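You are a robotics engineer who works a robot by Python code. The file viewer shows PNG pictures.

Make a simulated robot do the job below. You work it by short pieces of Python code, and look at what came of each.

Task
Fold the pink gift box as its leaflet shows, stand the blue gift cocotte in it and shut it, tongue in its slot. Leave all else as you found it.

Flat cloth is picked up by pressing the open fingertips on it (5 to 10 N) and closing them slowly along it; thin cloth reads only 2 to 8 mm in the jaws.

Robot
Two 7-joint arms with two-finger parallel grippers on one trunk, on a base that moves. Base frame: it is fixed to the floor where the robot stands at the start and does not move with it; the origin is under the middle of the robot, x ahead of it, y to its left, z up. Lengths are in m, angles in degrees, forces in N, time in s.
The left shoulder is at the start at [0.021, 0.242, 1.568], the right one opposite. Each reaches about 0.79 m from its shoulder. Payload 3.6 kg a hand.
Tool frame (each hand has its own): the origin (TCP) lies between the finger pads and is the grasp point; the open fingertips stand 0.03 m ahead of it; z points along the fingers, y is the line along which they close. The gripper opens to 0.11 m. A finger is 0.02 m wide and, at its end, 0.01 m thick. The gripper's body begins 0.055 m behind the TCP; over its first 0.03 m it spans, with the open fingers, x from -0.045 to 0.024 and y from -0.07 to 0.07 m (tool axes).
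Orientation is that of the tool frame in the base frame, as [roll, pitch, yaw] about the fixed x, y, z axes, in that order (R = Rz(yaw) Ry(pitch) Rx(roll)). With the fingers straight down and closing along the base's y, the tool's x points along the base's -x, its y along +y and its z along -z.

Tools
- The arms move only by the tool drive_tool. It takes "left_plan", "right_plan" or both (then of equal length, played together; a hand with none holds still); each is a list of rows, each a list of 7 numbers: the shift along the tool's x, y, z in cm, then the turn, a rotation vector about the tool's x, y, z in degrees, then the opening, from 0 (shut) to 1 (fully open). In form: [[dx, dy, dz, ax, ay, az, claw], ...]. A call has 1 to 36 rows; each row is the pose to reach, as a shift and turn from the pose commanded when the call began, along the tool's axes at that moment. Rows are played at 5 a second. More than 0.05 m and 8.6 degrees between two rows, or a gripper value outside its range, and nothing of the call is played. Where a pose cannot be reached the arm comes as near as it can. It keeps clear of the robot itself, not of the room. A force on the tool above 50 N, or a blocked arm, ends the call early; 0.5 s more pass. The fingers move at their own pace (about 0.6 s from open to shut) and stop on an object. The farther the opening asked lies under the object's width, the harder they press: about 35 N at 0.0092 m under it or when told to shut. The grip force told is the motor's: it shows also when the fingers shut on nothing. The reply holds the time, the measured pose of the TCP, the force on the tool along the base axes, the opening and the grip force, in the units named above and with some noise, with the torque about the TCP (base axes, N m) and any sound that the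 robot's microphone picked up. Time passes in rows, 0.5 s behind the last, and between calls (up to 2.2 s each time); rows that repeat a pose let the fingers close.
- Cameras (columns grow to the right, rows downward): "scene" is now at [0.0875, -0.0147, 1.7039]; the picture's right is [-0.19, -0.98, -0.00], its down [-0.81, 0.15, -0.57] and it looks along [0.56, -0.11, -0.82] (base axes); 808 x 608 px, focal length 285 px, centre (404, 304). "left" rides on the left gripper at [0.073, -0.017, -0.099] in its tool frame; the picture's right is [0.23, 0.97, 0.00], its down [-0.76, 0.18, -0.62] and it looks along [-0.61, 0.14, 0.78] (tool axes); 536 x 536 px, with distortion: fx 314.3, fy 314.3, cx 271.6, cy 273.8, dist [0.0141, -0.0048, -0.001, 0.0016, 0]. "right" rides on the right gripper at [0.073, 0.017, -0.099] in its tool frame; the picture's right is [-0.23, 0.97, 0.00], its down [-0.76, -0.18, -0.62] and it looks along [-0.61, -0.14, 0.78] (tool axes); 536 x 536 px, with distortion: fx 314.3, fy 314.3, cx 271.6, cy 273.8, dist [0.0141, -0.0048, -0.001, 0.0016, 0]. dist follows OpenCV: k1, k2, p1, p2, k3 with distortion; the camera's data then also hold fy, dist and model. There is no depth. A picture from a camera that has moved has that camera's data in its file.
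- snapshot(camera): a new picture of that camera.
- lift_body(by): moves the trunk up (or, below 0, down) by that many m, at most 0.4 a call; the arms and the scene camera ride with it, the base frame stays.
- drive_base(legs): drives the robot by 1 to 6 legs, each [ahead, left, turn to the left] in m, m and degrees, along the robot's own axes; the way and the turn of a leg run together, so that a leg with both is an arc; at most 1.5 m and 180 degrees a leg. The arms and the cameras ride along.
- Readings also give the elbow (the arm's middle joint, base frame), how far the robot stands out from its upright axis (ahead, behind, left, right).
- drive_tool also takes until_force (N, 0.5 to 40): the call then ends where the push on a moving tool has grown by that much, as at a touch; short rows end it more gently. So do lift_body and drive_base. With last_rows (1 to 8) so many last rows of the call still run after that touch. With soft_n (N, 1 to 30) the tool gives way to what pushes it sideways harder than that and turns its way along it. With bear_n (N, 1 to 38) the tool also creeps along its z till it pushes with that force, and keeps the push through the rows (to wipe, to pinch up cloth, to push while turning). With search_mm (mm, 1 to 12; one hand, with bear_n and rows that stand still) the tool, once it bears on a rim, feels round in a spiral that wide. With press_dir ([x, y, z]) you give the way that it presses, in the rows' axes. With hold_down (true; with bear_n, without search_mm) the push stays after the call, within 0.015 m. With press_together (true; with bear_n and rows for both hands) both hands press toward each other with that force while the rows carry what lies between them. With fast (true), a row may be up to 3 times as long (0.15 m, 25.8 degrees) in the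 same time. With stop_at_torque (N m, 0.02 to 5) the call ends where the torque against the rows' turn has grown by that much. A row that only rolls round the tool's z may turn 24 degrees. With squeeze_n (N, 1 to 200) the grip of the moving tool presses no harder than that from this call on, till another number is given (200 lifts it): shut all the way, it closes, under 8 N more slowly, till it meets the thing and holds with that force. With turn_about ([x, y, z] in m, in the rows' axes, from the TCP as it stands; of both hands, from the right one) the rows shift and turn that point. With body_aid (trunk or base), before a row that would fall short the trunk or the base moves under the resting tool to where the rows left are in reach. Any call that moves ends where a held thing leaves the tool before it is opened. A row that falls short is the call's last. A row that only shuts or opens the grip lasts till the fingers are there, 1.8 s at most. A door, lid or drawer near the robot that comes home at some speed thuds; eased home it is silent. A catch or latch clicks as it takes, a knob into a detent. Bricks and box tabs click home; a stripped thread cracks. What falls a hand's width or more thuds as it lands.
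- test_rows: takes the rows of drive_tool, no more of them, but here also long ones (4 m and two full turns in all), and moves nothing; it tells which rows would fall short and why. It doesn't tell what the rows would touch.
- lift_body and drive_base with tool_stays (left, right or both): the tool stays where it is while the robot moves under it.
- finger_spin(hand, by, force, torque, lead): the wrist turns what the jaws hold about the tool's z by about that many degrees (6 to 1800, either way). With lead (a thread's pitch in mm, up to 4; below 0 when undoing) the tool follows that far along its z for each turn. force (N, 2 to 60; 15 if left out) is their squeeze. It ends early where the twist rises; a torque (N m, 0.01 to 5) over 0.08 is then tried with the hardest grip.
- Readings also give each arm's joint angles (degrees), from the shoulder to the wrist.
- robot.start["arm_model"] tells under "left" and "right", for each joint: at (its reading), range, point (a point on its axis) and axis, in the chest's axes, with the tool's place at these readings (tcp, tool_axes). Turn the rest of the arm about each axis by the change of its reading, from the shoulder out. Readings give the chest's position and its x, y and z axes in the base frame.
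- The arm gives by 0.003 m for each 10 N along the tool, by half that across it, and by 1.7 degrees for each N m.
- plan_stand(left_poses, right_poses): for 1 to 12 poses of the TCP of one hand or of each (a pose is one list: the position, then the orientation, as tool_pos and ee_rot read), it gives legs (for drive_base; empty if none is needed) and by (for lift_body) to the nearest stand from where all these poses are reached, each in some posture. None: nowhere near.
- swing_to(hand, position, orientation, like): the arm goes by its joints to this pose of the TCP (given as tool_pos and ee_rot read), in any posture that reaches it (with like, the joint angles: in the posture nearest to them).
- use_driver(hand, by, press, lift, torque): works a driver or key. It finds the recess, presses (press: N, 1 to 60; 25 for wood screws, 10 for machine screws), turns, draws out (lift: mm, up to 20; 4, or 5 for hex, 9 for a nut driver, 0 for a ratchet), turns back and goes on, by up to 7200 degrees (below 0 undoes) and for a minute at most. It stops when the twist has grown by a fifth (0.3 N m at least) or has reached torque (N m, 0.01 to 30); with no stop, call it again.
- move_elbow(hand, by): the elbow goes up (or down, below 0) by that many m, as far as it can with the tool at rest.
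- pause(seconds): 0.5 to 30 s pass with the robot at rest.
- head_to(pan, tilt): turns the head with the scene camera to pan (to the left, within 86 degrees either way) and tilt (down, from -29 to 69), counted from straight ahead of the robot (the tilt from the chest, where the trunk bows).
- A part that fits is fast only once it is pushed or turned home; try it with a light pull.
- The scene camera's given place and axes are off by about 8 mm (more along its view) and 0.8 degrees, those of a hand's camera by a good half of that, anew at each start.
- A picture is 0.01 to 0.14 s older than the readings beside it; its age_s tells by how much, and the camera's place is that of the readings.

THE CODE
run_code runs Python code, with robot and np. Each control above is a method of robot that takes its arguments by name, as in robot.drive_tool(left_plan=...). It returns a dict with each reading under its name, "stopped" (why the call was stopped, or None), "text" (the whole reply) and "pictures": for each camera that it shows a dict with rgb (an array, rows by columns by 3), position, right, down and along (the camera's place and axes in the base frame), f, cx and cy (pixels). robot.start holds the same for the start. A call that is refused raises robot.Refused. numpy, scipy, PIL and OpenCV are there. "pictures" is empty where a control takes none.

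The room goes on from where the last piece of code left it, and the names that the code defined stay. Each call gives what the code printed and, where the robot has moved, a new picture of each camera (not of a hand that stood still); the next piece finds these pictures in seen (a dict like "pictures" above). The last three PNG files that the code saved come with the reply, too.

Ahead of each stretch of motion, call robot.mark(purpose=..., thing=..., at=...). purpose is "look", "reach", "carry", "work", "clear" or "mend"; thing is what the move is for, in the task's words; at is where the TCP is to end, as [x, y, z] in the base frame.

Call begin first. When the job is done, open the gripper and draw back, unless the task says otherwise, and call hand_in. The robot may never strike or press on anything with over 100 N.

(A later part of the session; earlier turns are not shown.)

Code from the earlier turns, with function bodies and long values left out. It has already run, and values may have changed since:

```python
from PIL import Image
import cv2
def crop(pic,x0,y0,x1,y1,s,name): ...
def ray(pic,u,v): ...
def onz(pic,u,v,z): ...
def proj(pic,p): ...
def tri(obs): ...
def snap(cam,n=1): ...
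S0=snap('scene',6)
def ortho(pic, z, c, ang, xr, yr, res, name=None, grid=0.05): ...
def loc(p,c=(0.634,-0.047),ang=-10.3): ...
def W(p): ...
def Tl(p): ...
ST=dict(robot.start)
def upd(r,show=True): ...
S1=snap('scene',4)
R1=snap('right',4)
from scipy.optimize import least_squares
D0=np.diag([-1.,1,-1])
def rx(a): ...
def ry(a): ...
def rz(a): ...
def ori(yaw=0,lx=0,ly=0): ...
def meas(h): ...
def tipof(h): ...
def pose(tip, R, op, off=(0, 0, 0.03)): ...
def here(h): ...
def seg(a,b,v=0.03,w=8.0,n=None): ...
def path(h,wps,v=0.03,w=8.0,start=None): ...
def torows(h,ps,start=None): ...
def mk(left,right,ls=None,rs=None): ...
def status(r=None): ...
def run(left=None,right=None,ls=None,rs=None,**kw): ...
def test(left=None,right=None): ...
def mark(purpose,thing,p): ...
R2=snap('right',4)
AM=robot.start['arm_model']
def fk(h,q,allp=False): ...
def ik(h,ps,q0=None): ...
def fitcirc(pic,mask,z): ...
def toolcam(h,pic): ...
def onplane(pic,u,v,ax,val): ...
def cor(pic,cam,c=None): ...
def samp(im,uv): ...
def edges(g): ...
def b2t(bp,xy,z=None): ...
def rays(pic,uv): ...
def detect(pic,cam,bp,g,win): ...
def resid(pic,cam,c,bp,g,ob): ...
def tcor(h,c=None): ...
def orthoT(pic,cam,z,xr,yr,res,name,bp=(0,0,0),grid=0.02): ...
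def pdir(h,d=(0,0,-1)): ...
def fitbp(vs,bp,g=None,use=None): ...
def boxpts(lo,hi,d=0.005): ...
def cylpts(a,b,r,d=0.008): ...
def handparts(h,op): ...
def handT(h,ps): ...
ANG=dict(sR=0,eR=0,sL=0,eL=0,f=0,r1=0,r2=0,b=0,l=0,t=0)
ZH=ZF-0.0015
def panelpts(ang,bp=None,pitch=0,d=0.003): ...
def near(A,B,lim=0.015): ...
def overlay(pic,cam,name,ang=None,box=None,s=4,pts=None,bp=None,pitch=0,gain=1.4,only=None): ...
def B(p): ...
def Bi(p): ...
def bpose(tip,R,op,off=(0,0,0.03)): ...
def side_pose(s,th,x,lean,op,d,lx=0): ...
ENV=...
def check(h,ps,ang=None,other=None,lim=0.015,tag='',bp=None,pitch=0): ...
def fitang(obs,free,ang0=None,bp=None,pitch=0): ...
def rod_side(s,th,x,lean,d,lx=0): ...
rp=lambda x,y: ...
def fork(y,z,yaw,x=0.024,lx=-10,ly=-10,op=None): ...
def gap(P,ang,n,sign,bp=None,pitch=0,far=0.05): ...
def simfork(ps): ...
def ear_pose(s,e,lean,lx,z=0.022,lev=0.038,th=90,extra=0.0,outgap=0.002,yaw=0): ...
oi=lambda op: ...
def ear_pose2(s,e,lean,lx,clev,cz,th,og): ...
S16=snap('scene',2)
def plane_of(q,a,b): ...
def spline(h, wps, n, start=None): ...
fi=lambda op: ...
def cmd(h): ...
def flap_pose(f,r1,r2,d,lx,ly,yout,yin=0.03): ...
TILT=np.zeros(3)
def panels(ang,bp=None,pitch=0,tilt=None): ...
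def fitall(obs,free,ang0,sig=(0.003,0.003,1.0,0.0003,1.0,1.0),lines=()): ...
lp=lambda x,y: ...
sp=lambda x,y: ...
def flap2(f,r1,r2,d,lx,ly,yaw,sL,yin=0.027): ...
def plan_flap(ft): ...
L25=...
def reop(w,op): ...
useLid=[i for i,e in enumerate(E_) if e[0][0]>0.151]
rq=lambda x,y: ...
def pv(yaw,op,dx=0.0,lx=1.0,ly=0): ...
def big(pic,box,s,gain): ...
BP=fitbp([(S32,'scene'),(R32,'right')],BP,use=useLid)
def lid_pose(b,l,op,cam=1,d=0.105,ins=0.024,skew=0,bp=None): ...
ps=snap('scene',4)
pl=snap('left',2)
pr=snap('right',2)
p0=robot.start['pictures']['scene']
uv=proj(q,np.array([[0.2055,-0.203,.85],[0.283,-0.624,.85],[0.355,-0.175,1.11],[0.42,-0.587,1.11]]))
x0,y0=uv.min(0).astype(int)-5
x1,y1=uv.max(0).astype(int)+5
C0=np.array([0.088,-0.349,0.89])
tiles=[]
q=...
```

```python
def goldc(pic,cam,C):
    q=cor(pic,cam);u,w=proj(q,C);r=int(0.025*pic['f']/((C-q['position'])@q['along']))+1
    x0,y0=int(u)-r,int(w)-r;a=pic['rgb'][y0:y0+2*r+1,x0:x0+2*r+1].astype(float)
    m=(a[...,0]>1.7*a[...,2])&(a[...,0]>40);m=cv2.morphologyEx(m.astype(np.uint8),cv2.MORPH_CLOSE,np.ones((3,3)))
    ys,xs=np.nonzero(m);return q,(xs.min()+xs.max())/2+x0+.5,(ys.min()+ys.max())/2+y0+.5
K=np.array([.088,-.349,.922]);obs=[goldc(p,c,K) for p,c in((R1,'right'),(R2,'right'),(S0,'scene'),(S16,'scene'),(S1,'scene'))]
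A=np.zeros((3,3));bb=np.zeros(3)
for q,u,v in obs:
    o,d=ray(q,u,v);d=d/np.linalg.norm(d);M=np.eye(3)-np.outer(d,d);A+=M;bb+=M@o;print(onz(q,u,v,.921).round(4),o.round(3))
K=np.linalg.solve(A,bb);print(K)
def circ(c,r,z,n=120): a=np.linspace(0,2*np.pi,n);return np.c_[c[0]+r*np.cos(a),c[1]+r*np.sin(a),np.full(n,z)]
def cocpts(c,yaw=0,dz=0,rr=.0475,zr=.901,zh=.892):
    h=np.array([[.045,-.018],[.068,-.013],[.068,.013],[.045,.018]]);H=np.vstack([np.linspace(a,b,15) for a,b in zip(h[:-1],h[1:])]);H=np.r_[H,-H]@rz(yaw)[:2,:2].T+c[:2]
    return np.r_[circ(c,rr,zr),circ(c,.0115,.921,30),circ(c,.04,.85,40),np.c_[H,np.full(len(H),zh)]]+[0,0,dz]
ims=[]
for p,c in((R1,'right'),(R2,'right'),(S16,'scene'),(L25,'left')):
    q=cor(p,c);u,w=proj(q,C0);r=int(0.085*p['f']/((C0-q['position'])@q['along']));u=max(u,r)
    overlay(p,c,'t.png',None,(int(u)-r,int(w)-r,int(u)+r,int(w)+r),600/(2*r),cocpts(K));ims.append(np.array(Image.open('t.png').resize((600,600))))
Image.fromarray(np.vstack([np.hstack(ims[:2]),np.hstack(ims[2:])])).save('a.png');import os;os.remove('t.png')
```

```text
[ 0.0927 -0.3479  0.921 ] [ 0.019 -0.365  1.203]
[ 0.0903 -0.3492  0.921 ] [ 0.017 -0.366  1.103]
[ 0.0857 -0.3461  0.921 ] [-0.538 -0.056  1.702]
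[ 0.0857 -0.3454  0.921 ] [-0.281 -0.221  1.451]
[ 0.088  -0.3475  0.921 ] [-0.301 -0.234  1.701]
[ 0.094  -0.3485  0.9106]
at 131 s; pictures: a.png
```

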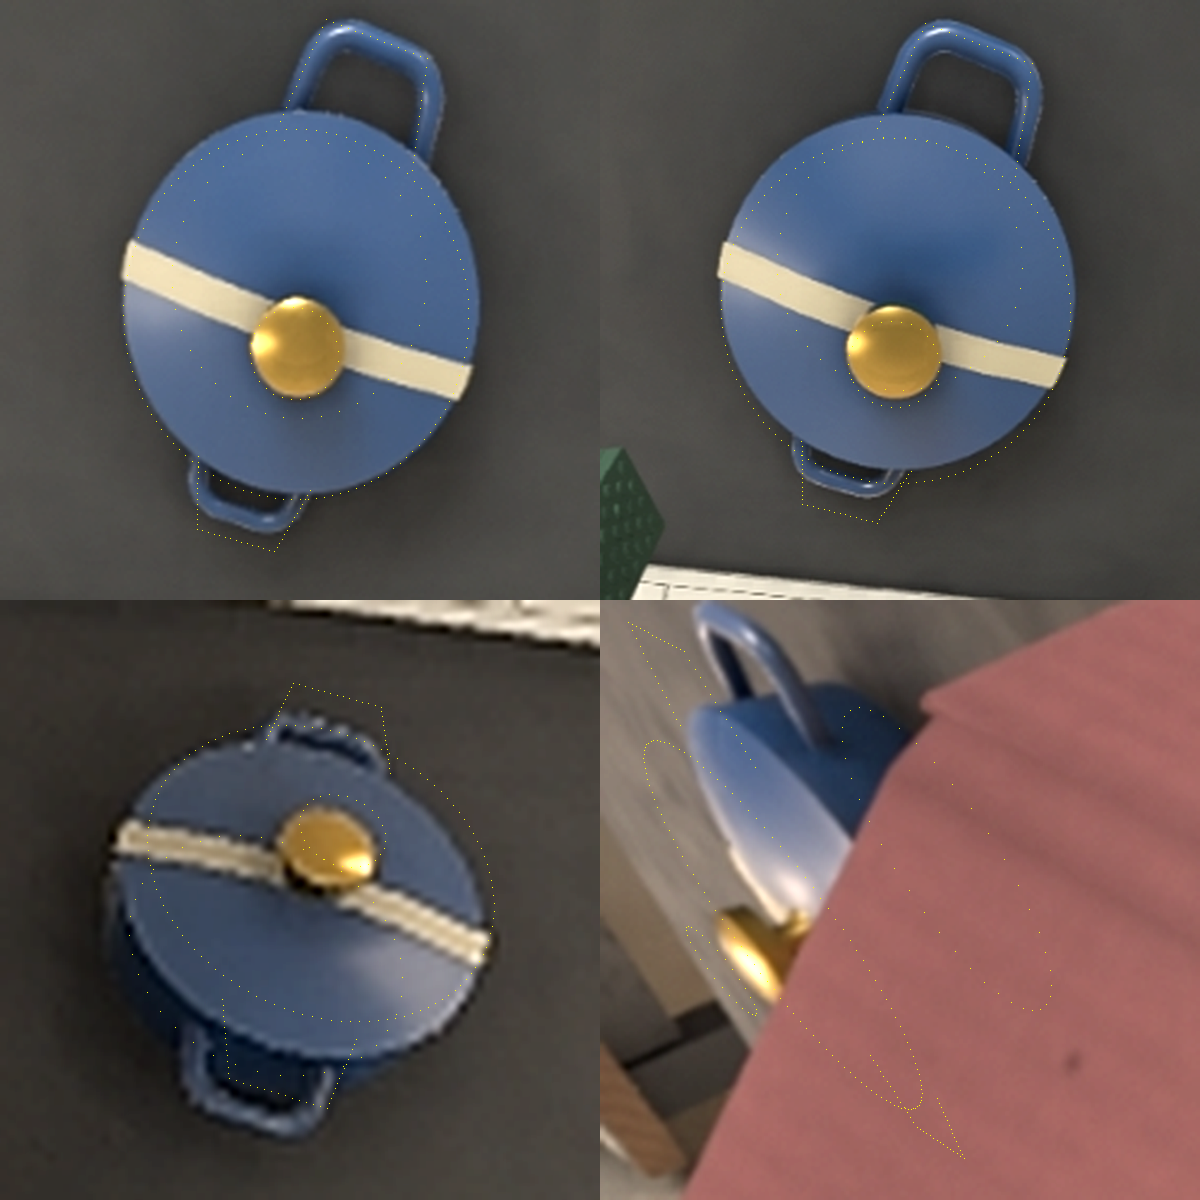

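```python
views=((R1,'right'),(R2,'right'),(S16,'scene'),(L25,'left'));bx=[]
for p,c in views:
    q=cor(p,c);u,w=proj(q,C0);r=int(0.085*p['f']/((C0-q['position'])@q['along']));u=max(u,r);bx.append((int(u)-r,int(w)-r,r))
def px(i,u,v): x0,y0,r=bx[i];u-=600*(i%2);v-=600*(i//2);return (cor(*views[i]),x0+u*2*r/600,y0+v*2*r/600)
rim={0:[(300,110),(200,147),(122,300),(165,430),(305,493),(430,437),(480,310),(440,180)],1:[(900,114),(790,152),(721,295),(770,417),(900,468),(1020,425),(1075,295),(1030,175)],2:[(260,745),(150,795),(135,915),(230,1020),(340,1057),(450,1022),(475,900),(400,785)],3:[(690,730),(705,790),(750,880),(790,785),(740,730)]}
def f(x): return np.array([np.linalg.norm(onz(*px(i,*uv),x[2])[:2]-x[:2])-x[3] for i in rim for uv in rim[i]])*np.array([[1,1,.6,.3][i] for i in rim for uv in rim[i]])*1000
s=least_squares(f,[.094,-.348,.89,.05]);print(s.x,s.fun.round(1))
print('front handle outer mid',tri([px(0,392,30),px(1,988,33),px(2,245,1127)]))
print('rear handle outer mid',tri([px(0,235,526),px(1,838,491),px(2,330,718)]))
print('ribbon L',tri([px(0,126,260),px(1,721,259)]),tri([px(0,467,384),px(1,1060,373)]))
print('knob',tri([px(0,297,348),px(1,894,352),px(2,327,848),px(3,750,955)]))
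CC=s.x
```

```text
[ 0.0941 -0.3478  0.8875  0.0507] [-0.  -0.9 -0.   0.9 -0.1  1.   0.9  0.8  0.3 -0.   0.3  0.9 -1.1  0.1 -0.4 -0.1 -1.  -0.9 -0.5 -0.5  0.6  0.9 -1.1  0.  -0.4 -0.7 -0.4 -1.6 -0.3]
front handle outer mid (array([ 0.0237, -0.3453,  0.8729]), [0.0008, 0.0006, 0.0003])
rear handle outer mid (array([ 0.1626, -0.3501,  0.8791]), [0.0007, 0.0008, 0.0004])
ribbon L (array([ 0.0926, -0.3989,  0.8879]), [0.0005, 0.0005]) (array([ 0.0977, -0.2942,  0.8809]), [0.0005, 0.0005])
knob (array([ 0.0938, -0.3481,  0.9121]), [0.0007, 0.0007, 0.0009, 0.0008])
at 131 s; pictures: none, as the robot has not moved
```

```python
KN=np.array([0.094,-0.348,0.912])
ENV['coc']=np.r_[cylpts((.094,-.348,.85),(.094,-.348,.89),.052),cylpts((.094,-.348,.89),(.094,-.348,.917),.013),boxpts((.022,-.368,.87),(.166,-.328,.882))]
def Bp(p,bp,pitch=0): return rz(bp[2])@ry(-pitch)@np.array(p,float)+[bp[0],bp[1],ZH]
def bps(tip,R,op,bp,pitch=0,off=(0,0,.03)): return pose(Bp(tip,bp,pitch),rz(bp[2])@ry(-pitch)@R,op,off)
def lean(az,l,yaw): return rz(az)@ry(l)@rz(-az)@rz(yaw)@D0
for nb in [(-0.005,0.05,-14),(-0.005,0.075,-14),(-0.005,0.075,-18),(-0.015,0.06,-8),(-0.02,0.045,-4)]:
    print('==',nb)
    for pt in (0,14):
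        P=bps((0.0055,0.052,0.013),ori(90,0,-17),.013,nb,pt);print(' L',ik('left',P));
    check('left',P,tag=' L')
    P=pose(Bp((.082,0,.064),nb),lean(-115,32,65),.025,(0,0,.022));print(' drop',ik('right',P,[50,4,-37,46,85,-100,40]))
    q=[60,10,-50,50,121,-59,137]
    for b,l in((50,0),(5,126),(85,62),(90,84)):
        P=lid_pose(b,l,0.02 if l==0 else .003,1,0.095,0.022,0,nb);r=ik('right',P,q);q=r[0];print(' lid',b,l,r);check('right',P,tag='   ',other=pose((-.3,.1,1.2),ori(),0))
    P=bps((-0.0065,0,0.085),ori(0,0,0),.01,nb);print(' Lrim',ik('left',P,[40,6,-60,78,65,-127,-100]))
    P=bps((-0.0065,0,0.085),ori(180,0,0),.01,nb);print(' Lrim180',ik('left',P,[40,6,-60,78,65,-127,80]))
print(AM['left']['range'],AM['right']['range'])
```

```text
== (-0.005, 0.05, -14)
 L (array([  51.,    9.,  -62.,   64.,   61., -105.,  126.]), 0.0, array([-0.28,  0.09,  1.12]), array([-0.  ,  0.04,  1.07]))
 L (array([ 45.,  19., -62.,  79.,  53., -91., 127.]), 0.0, array([-0.33,  0.13,  1.1 ]), array([-0.06,  0.05,  1.07]))
 L |hand  |env f+/table:9 f-/table:14 |box 
 drop (array([ 44.,   3., -53.,  71.,  47., -76.,  36.]), 0.0, array([-0.05, -0.35,  1.09]), array([ 0.03, -0.07,  1.1 ]))
 lid 50 0 (array([ 31.,  18., -20.,  56., 139., -48., 127.]), 0.0, array([-0.05, -0.46,  1.06]), array([ 0.18, -0.3 ,  0.99]))
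    |hand  |env body/leaf:2 |box 
 lid 5 126 (array([ 17.,   4.,  -6.,  64., 122., -51.,  44.]), 0.0, array([-0.14, -0.43,  1.02]), array([ 0.09, -0.28,  0.93]))
    |hand  |env wrist/coc:1 body/table:7 |box 
 lid 85 62 (array([  3.,   0., -12.,  93.,  96., -40.,  48.]), 0.0, array([-0.21, -0.45,  1.  ]), array([ 0.  , -0.25,  0.99]))
    |hand  |env  |box 
 lid 90 84 (array([  0.,  -7.,  -7.,  86., 102., -45.,   8.]), 0.0, array([-0.24, -0.42,  1.01]), array([-0.02, -0.25,  0.95]))
    |hand  |env  |box 
 Lrim (array([  34.,  -23.,    1.,   78.,   33., -141.,   14.]), 0.0, array([-0.27, -0.07,  1.09]), array([-0.01,  0.05,  1.16]))
 Lrim180 (array([  30.,  -23.,    4.,   82.,   25., -127.,  172.]), 40.7, array([-0.28, -0.07,  1.07]), array([-0.03,  0.06,  1.14]))
== (-0.005, 0.075, -14)
 L (array([  51.,   11.,  -61.,   62.,   61., -102.,  122.]), 0.0, array([-0.29,  0.1 ,  1.12]), array([-0.  ,  0.06,  1.07]))
 L (array([ 46.,  21., -61.,  77.,  54., -89., 123.]), 0.0, array([-0.34,  0.13,  1.1 ]), array([-0.06,  0.07,  1.07]))
 L |hand  |env f+/table:9 f-/table:14 |box 
 drop (array([ 47.,  -1., -54.,  64.,  47., -73.,  35.]), 0.0, array([-0.05, -0.33,  1.1 ]), array([ 0.03, -0.05,  1.1 ]))
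 lid 50 0 (array([ 34.,  15., -21.,  52., 138., -47., 126.]), 0.0, array([-0.04, -0.43,  1.07]), array([ 0.18, -0.28,  0.99]))
    |hand  |env body/leaf:5 |box 
 lid 5 126 (array([ 20.,   2.,  -7.,  60., 122., -49.,  42.]), 0.0, array([-0.13, -0.41,  1.03]), array([ 0.09, -0.25,  0.93]))
    |hand  |env wrist/coc:3 body/table:7 |box 
 lid 85 62 (array([  6.,  -2., -14.,  89.,  95., -37.,  47.]), 0.0, array([-0.21, -0.43,  1.01]), array([ 0.  , -0.23,  0.99]))
    |hand  |env  |box 
 lid 90 84 (array([  3.,  -8.,  -9.,  82., 102., -43.,   6.]), 0.0, array([-0.23, -0.41,  1.01]), array([-0.02, -0.22,  0.95]))
    |hand  |env  |box 
 Lrim (array([  36.,  -22.,    5.,   76.,   32., -140.,   10.]), 0.0, array([-0.26, -0.05,  1.09]), array([-0.01,  0.08,  1.16]))
 Lrim180 (array([  35.,  -23.,    9.,   78.,   23., -129.,  172.]), 30.2, array([-0.27, -0.06,  1.08]), array([-0.03,  0.09,  1.14]))
== (-0.005, 0.075, -18)
 L (array([  52.,   11.,  -62.,   62.,   60., -101.,  118.]), 0.0, array([-0.29,  0.1 ,  1.12]), array([-0.  ,  0.06,  1.07]))
 L (array([ 46.,  21., -61.,  77.,  54., -87., 118.]), 0.0, array([-0.34,  0.14,  1.11]), array([-0.06,  0.08,  1.07]))
 L |hand  |env f+/table:9 f-/table:14 |box 
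 drop (array([ 46.,   0., -54.,  66.,  47., -74.,  35.]), 0.0, array([-0.05, -0.33,  1.1 ]), array([ 0.03, -0.05,  1.1 ]))
 lid 50 0 (array([ 27.,  16., -19.,  63., 133., -39., 127.]), 0.0, array([-0.07, -0.46,  1.05]), array([ 0.16, -0.29,  0.99]))
    |hand  |env body/leaf:16 |box 
 lid 5 126 (array([ 15.,   0.,  -5.,  67., 118., -45.,  42.]), 0.0, array([-0.16, -0.42,  1.02]), array([ 0.07, -0.26,  0.93]))
    |hand  |env wrist/coc:2 body/table:7 |box 
 lid 85 62 (array([  2.,  -6., -11.,  93.,  89., -36.,  47.]), 0.0, array([-0.24, -0.42,  1.01]), array([-0.02, -0.23,  0.99]))
    |hand  |env  |box 
 lid 90 84 (array([ -0., -12.,  -6.,  85.,  98., -41.,   4.]), 0.0, array([-0.26, -0.4 ,  1.01]), array([-0.04, -0.22,  0.95]))
    |hand  |env  |box 
 Lrim (array([  37.,  -21.,    4.,   76.,   34., -140.,    7.]), 0.0, array([-0.26, -0.05,  1.09]), array([-0.01,  0.08,  1.16]))
 Lrim180 (array([  35.,  -23.,    9.,   78.,   24., -131.,  172.]), 22.2, array([-0.26, -0.06,  1.09]), array([-0.02,  0.09,  1.15]))
== (-0.015, 0.06, -8)
 L (array([  49.,   11.,  -61.,   66.,   62., -108.,  132.]), 0.0, array([-0.29,  0.1 ,  1.11]), array([-0.01,  0.05,  1.07]))
 L (array([ 44.,  21., -61.,  82.,  53., -95., 134.]), 0.0, array([-0.34,  0.13,  1.1 ]), array([-0.06,  0.05,  1.07]))
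 L |hand  |env f+/table:9 f-/table:14 |box 
 drop (array([ 45.,   0., -54.,  67.,  46., -75.,  36.]), 0.0, array([-0.05, -0.33,  1.1 ]), array([ 0.02, -0.05,  1.1 ]))
 lid 50 0 (array([ 42.,  13., -23.,  39., 144., -59., 125.]), 0.0, array([-0.02, -0.41,  1.09]), array([ 0.21, -0.27,  0.99]))
    |hand  |env body/leaf:3 cam/leaf:4 wrist/leaf:15 |box 
 lid 5 126 (array([ 25.,   4.,  -9.,  53., 127., -57.,  43.]), 0.0, array([-0.1 , -0.41,  1.04]), array([ 0.12, -0.26,  0.93]))
    |hand  |env wrist/coc:2 body/table:7 |box 
 lid 85 62 (array([  8.,   3., -15.,  88., 103., -43.,  47.]), 0.0, array([-0.18, -0.45,  1.01]), array([ 0.02, -0.24,  0.99]))
    |hand  |env  |box 
 lid 90 84 (array([  5.,  -4., -10.,  81., 106., -49.,  10.]), 0.0, array([-0.21, -0.42,  1.01]), array([ 0.  , -0.24,  0.95]))
    |hand  |env  |box 
 Lrim (array([  33.,  -23.,    3.,   81.,   33., -143.,   19.]), 0.0, array([-0.27, -0.07,  1.08]), array([-0.02,  0.06,  1.16]))
 Lrim180 (array([  29.,  -23.,    7.,   86.,   23., -126.,  172.]), 48.7, array([-0.29, -0.07,  1.07]), array([-0.05,  0.08,  1.14]))
== (-0.02, 0.045, -4)
 L (array([  48.,   11.,  -60.,   69.,   63., -112.,  139.]), 0.0, array([-0.3,  0.1,  1.1]), array([-0.02,  0.03,  1.07]))
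 L (array([ 42.,  20., -62.,  84.,  53., -99., 142.]), 0.0, array([-0.34,  0.12,  1.09]), array([-0.07,  0.04,  1.07]))
 L |hand  |env f+/table:9 f-/table:14 |box 
 drop (array([ 44.,   2., -54.,  71.,  46., -76.,  38.]), 0.0, array([-0.05, -0.34,  1.09]), array([ 0.01, -0.06,  1.1 ]))
 lid 50 0 (array([ 50.,  10., -23.,  23., 148., -70., 123.]), 0.0, array([-0.  , -0.38,  1.12]), array([ 0.23, -0.27,  0.99]))
    |hand  |env cam/leaf:1 wrist/leaf:2 body/leaf:8 |box 
 lid 5 126 (array([ 28.,   5., -10.,  48., 130., -63.,  44.]), 0.0, array([-0.09, -0.41,  1.05]), array([ 0.13, -0.26,  0.93]))
    |hand  |env wrist/coc:3 body/table:7 |box 
 lid 85 62 (array([  9.,   6., -15.,  87., 108., -48.,  48.]), 0.0, array([-0.17, -0.45,  1.01]), array([ 0.04, -0.25,  0.99]))
    |hand  |env  |box 
 lid 90 84 (array([  6.,  -1., -10.,  81., 110., -54.,  12.]), 0.0, array([-0.2 , -0.44,  1.01]), array([ 0.02, -0.25,  0.95]))
    |hand  |env  |box 
 Lrim (array([  31.,  -23.,   -0.,   83.,   36., -145.,   27.]), 0.0, array([-0.28, -0.07,  1.08]), array([-0.03,  0.05,  1.16]))
 Lrim180 (array([  24.,  -23.,    4.,   90.,   23., -123.,  172.]), 62.4, array([-0.3 , -0.09,  1.06]), array([-0.07,  0.06,  1.13]))
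[[-66.0, 170.0], [-23.0, 147.0], [-147.0, 147.0], [2.0, 144.0], [-164.0, 164.0], [-164.0, 164.0], [-172.0, 172.0]] [[-66.0, 170.0], [-23.0, 147.0], [-147.0, 147.0], [2.0, 144.0], [-164.0, 164.0], [-164.0, 164.0], [-172.0, 172.0]]
at 131 s; pictures: none, as the robot has not moved
```

```python
NB=(-0.002,0.075,-19)
lp,lR=meas('left');rp,rR=meas('right');lc=cmd('left');rc=cmd('right')
L1=bpose((0.0052,0.043,0.040),ori(90,0,-17),0.02)
Lr=seg(lc,L1,n=3)+[(L1[0],L1[1],0)]*2
Rr=seg(rc,(rp,rR,0),n=2)+[(rp,rR,0)]*1+[(rp,rR,0.024/.11)]*2
R1_=(rp-rR[:,2]*0.06+[0,-0.001,0.035],rR,0.024/.11)
Rr+=seg(Rr[-1],R1_,n=4)
print(Bi(R1_[0]+rR[:,2]*.03),ik('right',R1_),ik('left',L1));check('right',R1_,ANG,L1)
test(Lr,Rr)
```

```text
[ 0.1442 -0.0988  0.1053] (array([  57.,    9.,  -40.,   55.,  106., -137.,  -69.]), 0.0, array([ 0.01, -0.36,  1.15]), array([ 0.18, -0.13,  1.16])) (array([  41.,    4.,  -58.,   82.,   72., -138.,  171.]), 0.0, array([-0.3 ,  0.05,  1.08]), array([-0.04, -0.06,  1.1 ]))
 |hand  |env  |box 
test: every row is in reach
at 131 s; pictures: scene
```

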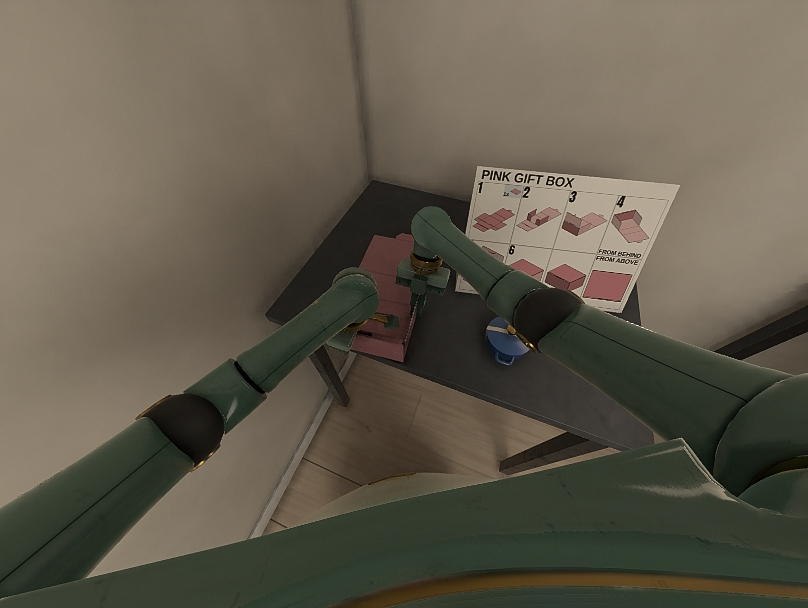

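```python
L1=bpose((0.0052,0.049,0.037),ori(90,0,-17),0.02)
Lr=seg(lc,L1,n=4)+[(L1[0],L1[1],0)]*2
Rr=seg(rc,(rp,rR,0),n=2)+[(rp,rR,0.024/.11)]*3;Rr+=seg(Rr[-1],R1_,n=4)
mark('reach','pink gift box',L1)
r=run(Lr,Rr,lc,rc,squeeze_n=20)
S34=snap('scene',3);R34=snap('right',2);L34=snap('left',2)
bp=fitbp([(S34,'scene'),(R34,'right')],BP,use=useLid)
overlay(S34,'scene','a.png',ANG,(300,210,480,380),6,bp=bp)
```

```text
t 134.0 stopped: None {"left joints allow a turn about the tool's z of": [340.0, -20.0], "right joints allow a turn about the tool's z of": [250.0, -100.0]}
  left tip [-0.0414  0.0075  0.8852] z [-0.03  0.29 -0.96] F [-0.1 -0.6  1. ] M [-0.01 -0.16  0.02] op 0.013 19.9 elb [-0.3   0.05  1.07] q [  40.    5.  -57.   82.   70. -138.  171.]
  right tip [ 0.1122 -0.131   0.9528] z [-0.34 -0.   -0.94] F [-0.4 -0.3  0.2] M [ 0.01  0.01 -0.01] op 0.0236 0.0 elb [ 0.01 -0.36  1.14] q [  55.    8.  -36.   56.  104. -141.  -68.]
bp [-0.0431 -0.0433  5.9724] [60, 35] 0.2089162850383779
at 134 s; pictures: scene, right, left, a.png
```

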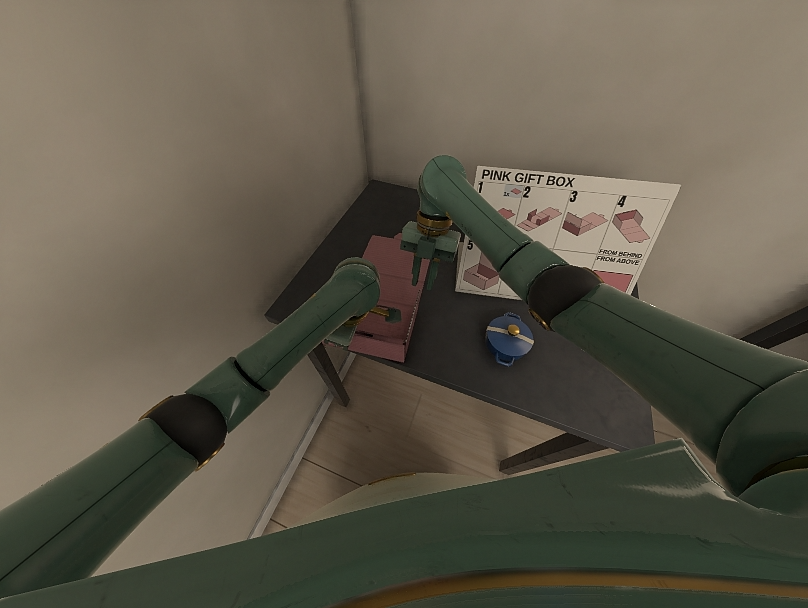

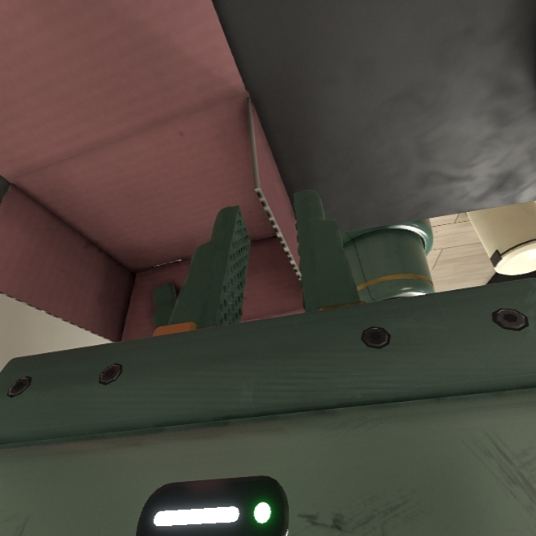

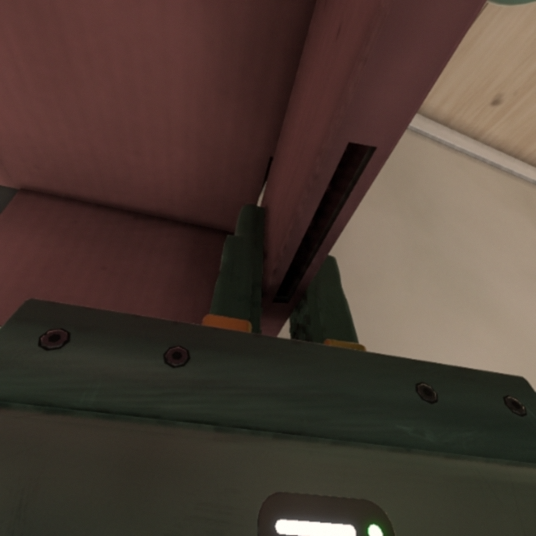

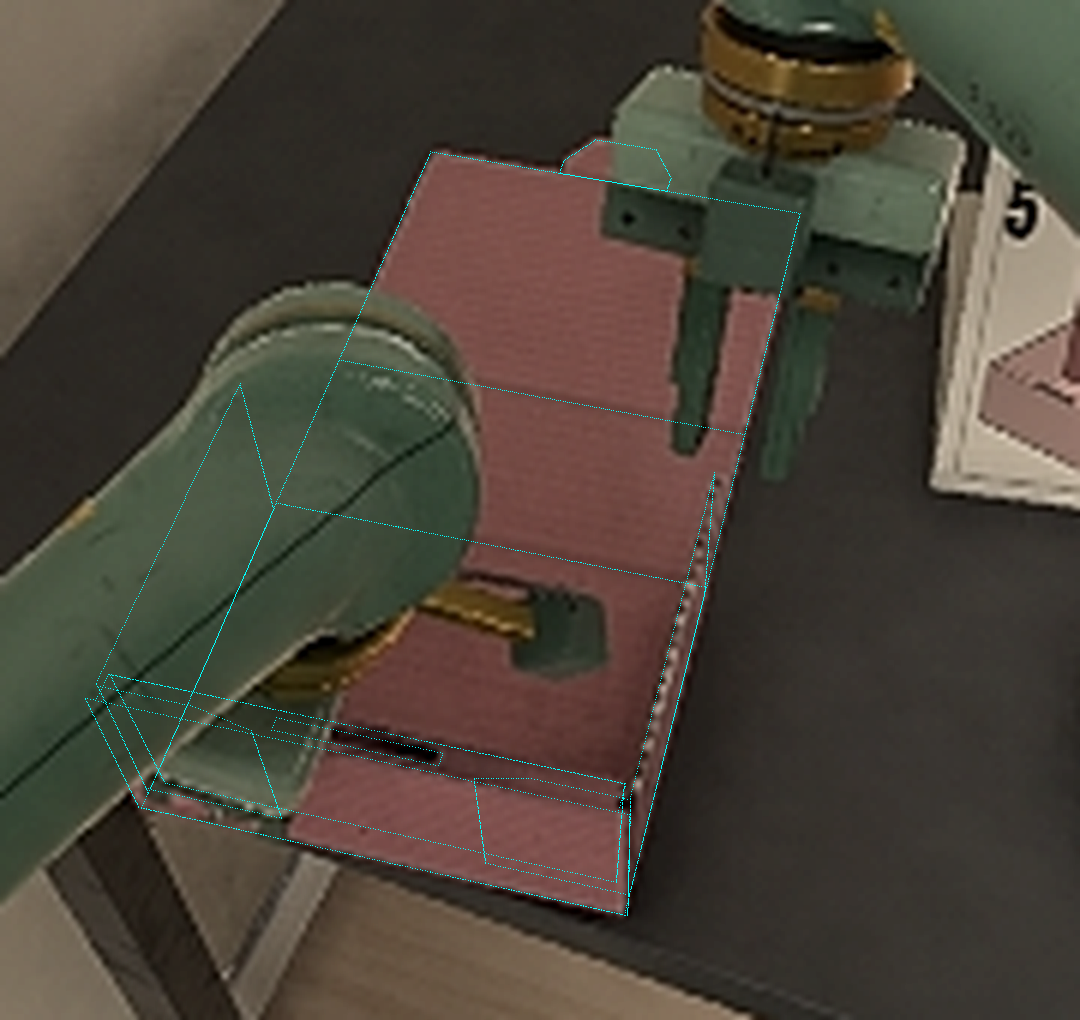

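```python
BP[:]=bp
lp,lR=meas('left');Lrel=(Bi(lp),rz(-BP[2])@lR)
def Lbox(bp,pitch=0,dz=0): return (Bp(Lrel[0],bp,pitch)+[0,0,dz],rz(bp[2])@ry(-pitch)@Lrel[1],0)
FP=np.r_[handparts('right',0)['f+'],handparts('right',0)['f-']]
def rod(b,l,pitch,d,R,gapn=0,out=0,s=0.022):
    Rp,p,_=panels(dict(ANG,b=b,l=l),NB,pitch)['l'];R=rz(NB[2])@R
    P=pose(p+Rp@[d,-0.0963,0],R,0,(0,0,0.03-s));X=(FP@R.T+P[0]-p)@Rp
    h=X[X[:,1]>-0.0963,2].max()
    return (P[0]-Rp[:,2]*(h+0.0015+gapn)-Rp[:,1]*out,R,0)
RR=ori(10,-14,-42)
Rpre=rod(0,0,22,0.062,RR,0.012,0.035);Rin=rod(0,0,22,0.062,RR,0.006)
print(Rpre[0],Rin[0])
rp,rR=meas('right')
mid=pose((0.165,-0.150,0.975),rz(NB[2])@ori(105,0,-25),0.004)
N=26
Rr=spline('right',[mid,Rpre],N)
def sm(t): t=np.clip(t,0,1);return t*t*(3-2*t)
Lr=[];st=[]
for i in range(1,N+1):
    t=i/N;u=sm((t-0.04)/0.75);b_=np.array(BP)*(1-u)+np.array(NB)*u;pt=4*sm(t/0.15)+18*sm((t-.1)/0.85);dz=0.007*sm(t/0.1)
    Lr.append(Lbox(b_,pt,dz));st.append((b_,pt))
ql=qr=None
for i in range(1,N,3):
    a=ik('left',Lr[i],ql);c=ik('right',Rr[i],qr);ql,qr=a[0],c[0];print(i,a[:3],c[:3]);check('right',Rr[i],ANG,Lr[i],bp=st[i][0],pitch=st[i][1])
check('right',Rin,ANG,Lr[-1],bp=NB,pitch=22,tag='in')
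for b,l,pt,d in((20,3,8,.059),(45,5,0,.055),(70,8,0,.05),(92,18,0,.043)):
    P=rod(b,l,pt,d,RR);c=ik('right',P,qr);qr=c[0];print(b,c);check('right',P,dict(ANG,b=b,l=l),Lbox(NB,pt),bp=NB,pitch=pt)
check('left',Lbox(NB),dict(ANG,b=92,l=18),P,bp=NB)
test(Lr,Rr)
```

```text
[ 0.2276 -0.1484  0.9376] [ 0.2368 -0.1146  0.9432]
1 (array([  40.,    6.,  -57.,   85.,   70., -138.,  171.]), 0.0, array([-0.31,  0.06,  1.07])) (array([  52.,   12.,  -34.,   64.,  105., -137.,  -54.]), 0.0, array([ 0.01, -0.38,  1.13]))
 |hand  |env  |box 
4 (array([  40.,    9.,  -58.,   87.,   67., -132.,  166.]), 0.0, array([-0.31,  0.07,  1.07])) (array([  47.,   17.,  -30.,   75.,  101., -129.,  -38.]), 0.0, array([ 0.  , -0.42,  1.11]))
 |hand  |env  |box 
7 (array([  42.,   12.,  -59.,   88.,   63., -124.,  157.]), 0.0, array([-0.32,  0.09,  1.08])) (array([  41.,   19.,  -26.,   84.,   92., -121.,  -22.]), 0.0, array([-0.01, -0.44,  1.1 ]))
 |hand  |env  |box 
10 (array([  43.,   16.,  -60.,   88.,   60., -113.,  145.]), 0.0, array([-0.33,  0.11,  1.09])) (array([  36.,   19.,  -23.,   91.,   80., -114.,   -4.]), 0.0, array([-0.02, -0.45,  1.08]))
 |hand  |env  |box 
13 (array([  44.,   21.,  -60.,   88.,   57., -102.,  134.]), 0.0, array([-0.34,  0.13,  1.1 ])) (array([  33.,   17.,  -19.,   94.,   71., -109.,   12.]), 0.0, array([-0.04, -0.45,  1.07]))
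 |hand  |env  |box 
16 (array([ 44.,  24., -59.,  87.,  55., -92., 124.]), 0.0, array([-0.35,  0.15,  1.1 ])) (array([  30.,   14.,  -14.,   93.,   65., -102.,   24.]), 0.0, array([-0.06, -0.44,  1.06]))
 |hand  |env  |box 
19 (array([ 44.,  26., -58.,  87.,  54., -86., 119.]), 0.0, array([-0.36,  0.15,  1.1 ])) (array([ 27.,  10.,  -8.,  91.,  57., -94.,  36.]), 0.0, array([-0.07, -0.43,  1.05]))
 |hand  |env  |box 
22 (array([ 43.,  27., -58.,  89.,  53., -83., 119.]), 0.0, array([-0.37,  0.16,  1.1 ])) (array([ 25.,   5.,  -3.,  87.,  47., -84.,  48.]), 0.0, array([-0.09, -0.41,  1.04]))
 |hand  |env  |box 
25 (array([ 43.,  27., -58.,  89.,  53., -83., 119.]), 0.0, array([-0.37,  0.16,  1.1 ])) (array([ 25.,  -1.,   2.,  81.,  36., -74.,  61.]), 0.0, array([-0.11, -0.39,  1.04]))
 |hand  |env  |box 
in |hand  |env body/leaf:20 |box f+/l:4
20 (array([ 30.,  -3.,  -0.,  72.,  32., -68.,  61.]), 0.0, array([-0.09, -0.37,  1.05]), array([ 0.15, -0.22,  1.07]))
 |hand  |env body/leaf:13 |box f+/l:1
45 (array([ 28.,  -5.,  -0.,  79.,  30., -73.,  64.]), 0.0, array([-0.11, -0.36,  1.04]), array([ 0.13, -0.21,  1.08]))
 |hand  |env  |box f+/l:1
70 (array([ 23., -12.,  -2.,  92.,  26., -84.,  71.]), 0.0, array([-0.15, -0.34,  1.04]), array([ 0.08, -0.19,  1.12]))
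 |hand  |env  |box body/l:1 f+/l:1
92 (array([ 15., -17.,  -8., 100.,  19., -85.,  75.]), 0.0, array([-0.2 , -0.33,  1.03]), array([ 0.02, -0.17,  1.12]))
 |hand  |env  |box body/l:2 f+/l:2 f-/l:2
 |hand  |env  |box f+/eL:0 f+/f:0 f-/eL:0 f-/in:0 f+/rim:1 f-/rim:1 f+/in:4 f-/f:7
test: right hand would fall short: row 25 (row 25: the arm is stretched; short by 0.008 m and 241.0 degrees; another posture of the arm reaches the last pose; with body_aid the robot looks for a place from which the rows are in reach)
at 134 s; pictures: scene
```

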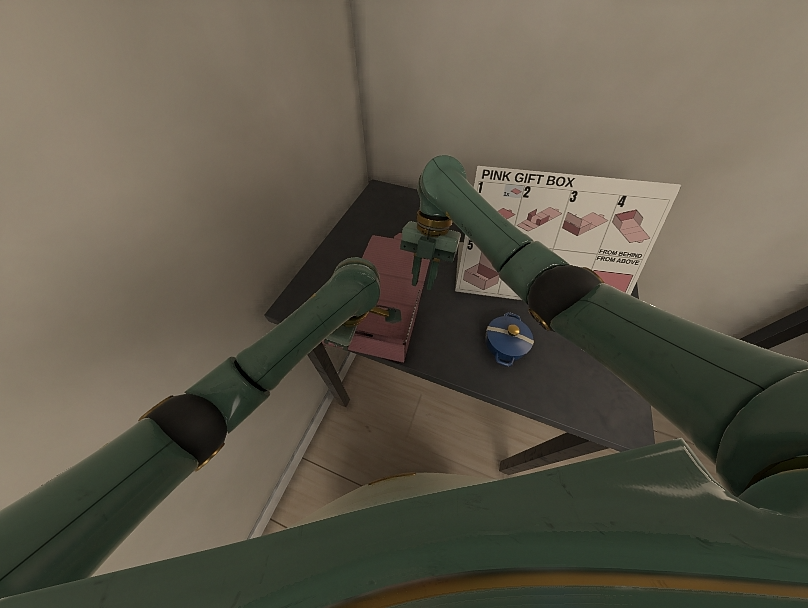

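```python
_torows0=torows
def torows(h,ps,start=None):
    rows=np.array(_torows0(h,ps,start),float);prev=np.zeros(3)
    for r in rows:
        v=r[3:6].copy();n=np.linalg.norm(v)
        if n>1:
            alt=v*(n-360)/n
            if np.linalg.norm(alt-prev)<np.linalg.norm(v-prev): r[3:6]=alt
        prev=r[3:6].copy()
    return rows.tolist()
def RRf(S): u=np.clip((S-22)/60,0,1);return ori(15,-20+8*u,-46-10*u)
Rpre=rod(0,0,22,0.062,RRf(22),0.012,0.035);Rin=rod(0,0,22,0.062,RRf(22),0.006)
Rr=spline('right',[mid,Rpre],N)
for i in range(1,N,3): check('right',Rr[i],ANG,Lr[i],bp=st[i][0],pitch=st[i][1],tag=i)
check('right',Rin,ANG,Lr[-1],bp=NB,pitch=22,tag='in')
for b,l,pt,d in((10,2,17,.061),(22,3,11,.059),(45,5,0,.055),(70,8,0,.05),(92,18,0,.043)):
    P=rod(b,l,pt,d,RRf(b+l+pt));c=ik('right',P,qr);qr=c[0];print(b,c);check('right',P,dict(ANG,b=b,l=l),Lbox(NB,pt),bp=NB,pitch=pt)
test(Lr,Rr)
```

```text
1 |hand  |env  |box 
4 |hand  |env  |box 
7 |hand  |env  |box 
10 |hand  |env  |box 
13 |hand  |env  |box 
16 |hand  |env  |box 
19 |hand  |env  |box 
22 |hand  |env  |box 
25 |hand  |env  |box 
in |hand  |env  |box f+/l:5
10 (array([ 27.,  -2.,  -3.,  79.,  28., -62.,  60.]), 0.0, array([-0.11, -0.38,  1.04]), array([ 0.13, -0.22,  1.07]))
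 |hand  |env  |box f+/l:2
22 (array([ 26.,  -2.,  -3.,  79.,  29., -62.,  59.]), 0.0, array([-0.11, -0.38,  1.04]), array([ 0.13, -0.22,  1.07]))
 |hand  |env  |box f+/l:1
45 (array([ 23.,  -2.,  -3.,  81.,  32., -60.,  57.]), 0.0, array([-0.12, -0.39,  1.03]), array([ 0.12, -0.22,  1.06]))
 |hand  |env  |box f+/l:2
70 (array([ 17.,  -5.,  -5.,  94.,  35., -66.,  60.]), 0.0, array([-0.16, -0.38,  1.02]), array([ 0.07, -0.22,  1.09]))
 |hand  |env  |box f+/l:1
92 (array([ 10., -11.,  -9., 102.,  27., -67.,  63.]), 0.0, array([-0.21, -0.38,  1.02]), array([ 0.01, -0.2 ,  1.09]))
 |hand  |env  |box f+/l:2 f-/l:2
test: every row is in reach
at 134 s; pictures: scene
```

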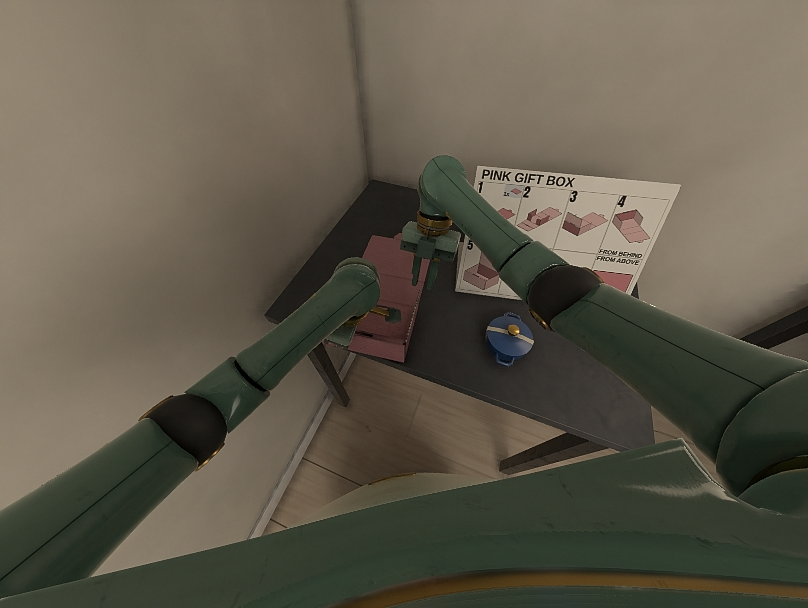

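```python
mark('carry','pink gift box',Lr[-1])
r=run(Lr,Rr)
S35=snap('scene',3);R35=snap('right',2);L35=snap('left',2)
TILT[:]=0
ZH0=ZH;ZH=ZH0+0.007
overlay(S35,'scene','a.png',ANG,(270,190,470,390),5,bp=NB,pitch=22);overlay(R35,'right','b.png',ANG,(0,0,536,400),2,bp=NB,pitch=22);ZH=ZH0
```

```text
t 139.8 stopped: None {"left joints allow a turn about the tool's z of": [330.0, -90.0], "right joints allow a turn about the tool's z of": [30.0, -360.0]}
  left tip [0.0068 0.1251 0.8915] z [ 0.42  0.16 -0.89] F [-0.6 -0.  -1.5] M [0.13 0.08 0.04] op 0.013 19.8 elb [-0.37  0.16  1.1 ] q [ 43.  27. -58.  89.  53. -84. 118.]
  right tip [ 0.2418 -0.1303  0.9168] z [ 0.54  0.53 -0.65] F [-0.4  0.4  0. ] M [ 0.03 -0.02  0.01] op 0.0002 0.0 elb [-0.13 -0.4   1.03] q [ 22.  -1.  -1.  84.  29. -63.  58.]
at 140 s; pictures: scene, right, left, a.png, b.png
```

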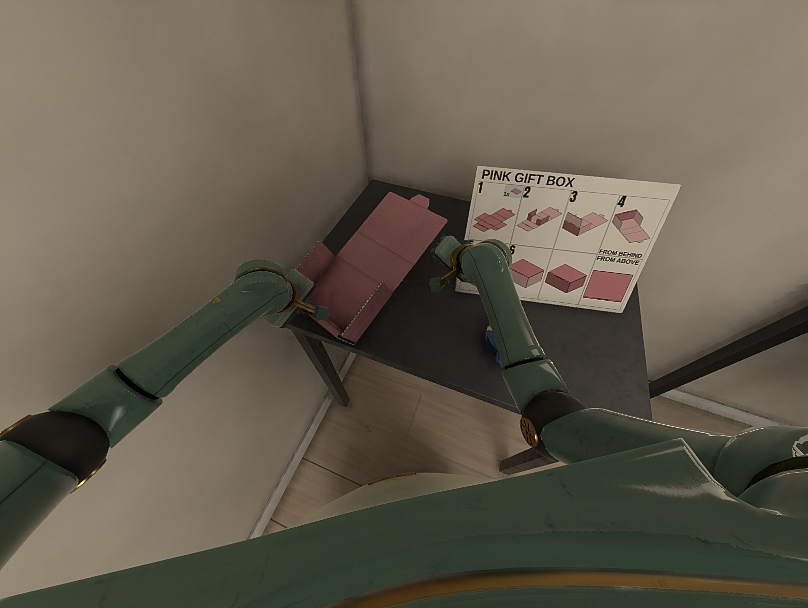

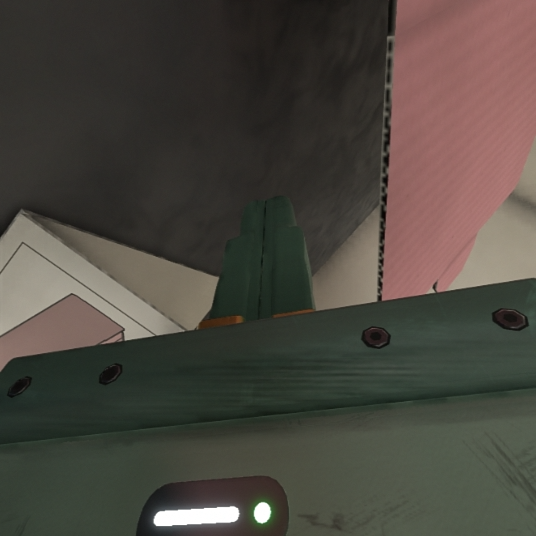

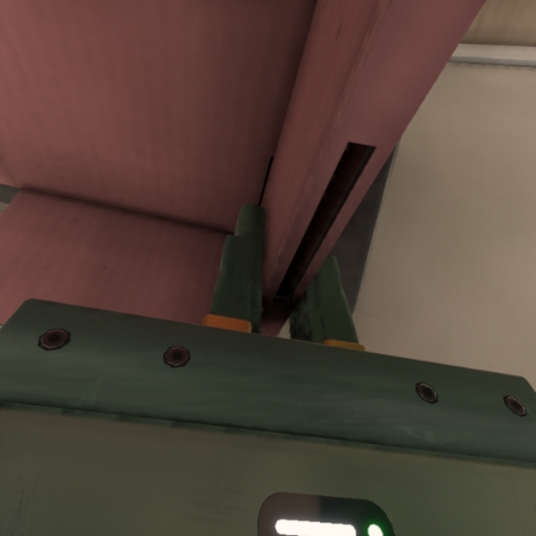

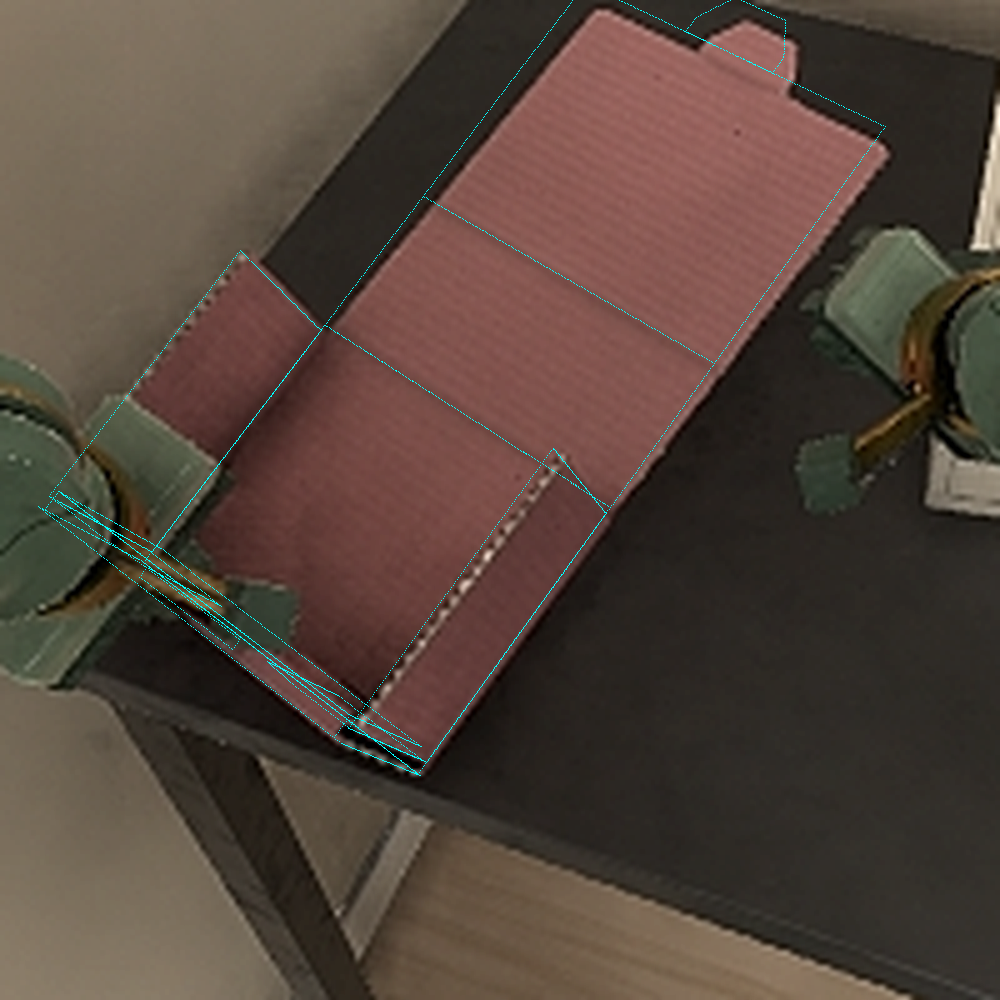

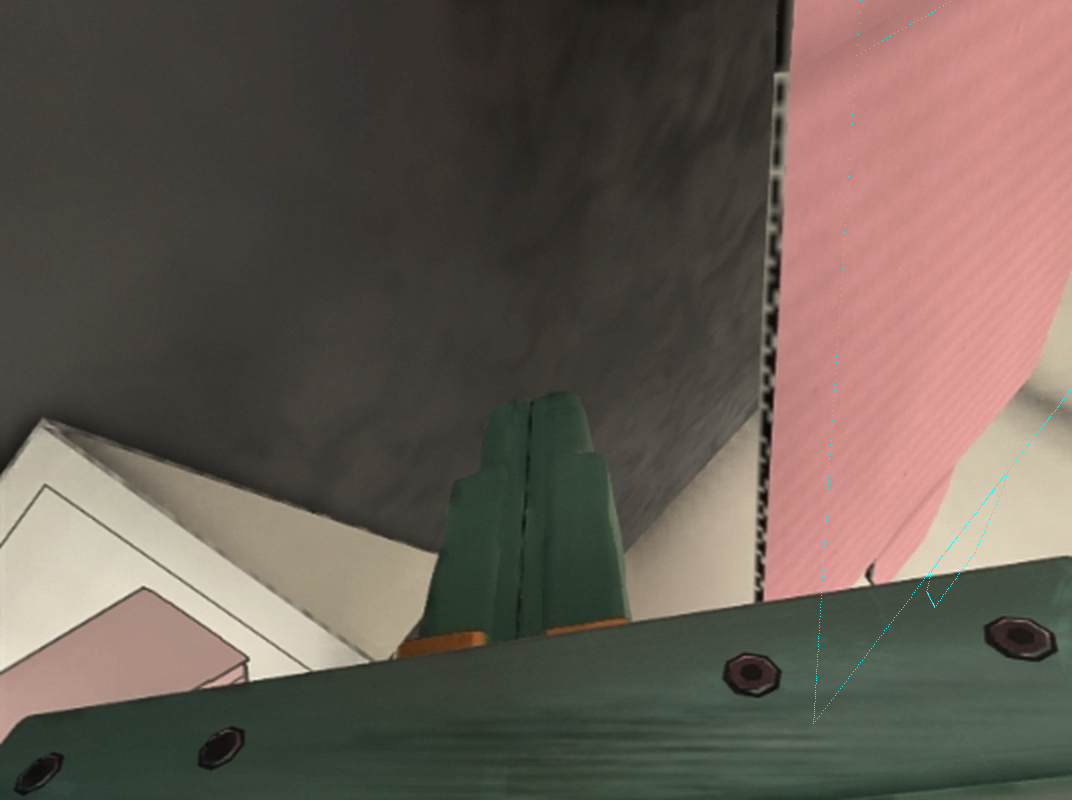

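```python
BP[:]=NB
Rin=rod(-6,0,22,0.062,RRf(22),0.003)
Rr=path('right',[Rin],v=0.012);Lr=[Lbox(NB,22,.007)]*len(Rr)
N=22
for i in range(1,N+1):
    t=i/N;u=sm(t/0.55);pt=22*(1-u);dz=0.007*(1-sm(t/0.5))-0.0005*sm(t/0.55)
    b=-6+97*(0.6*t+0.4*sm(t));l=13*max(b,0)/91
    Lr.append(Lbox(NB,pt,dz));Rr.append(rod(b,l,pt,0.062-0.017*t,RRf(b+l+pt)))
mark('work','back wall of the pink gift box',Rr[-1])
r=run(Lr,Rr)
S36=snap('scene',3);R36=snap('right',2);L36=snap('left',2)
A=dict(ANG,b=91,l=13)
overlay(S36,'scene','a.png',A,(250,170,470,390),5);overlay(R36,'right','b.png',A,(0,0,536,400),2)
```

```text
t 145.2 stopped: None {"left joints allow a turn about the tool's z of": [290.0, -80.0], "right joints allow a turn about the tool's z of": [0.0, -360.0]}
  left tip [0.0221 0.1212 0.8865] z [ 0.1   0.27 -0.96] F [-1.8  2.   4.4] M [ 0.03 -0.13  0.01] op 0.0133 20.7 elb [-0.28  0.11  1.13] q [  53.   12.  -62.   67.   64. -105.  120.]
  right tip [ 0.1221 -0.0529  0.9719] z [ 0.46  0.69 -0.55] F [ 1.3 -1.9  0.3] M [-0.    0.01 -0.01] op 0.0002 0.0 elb [-0.18 -0.39  1.02] q [ 12.  -5. -13. 102.  28. -66.  70.]
at 145 s; pictures: scene, right, left, a.png, b.png
```

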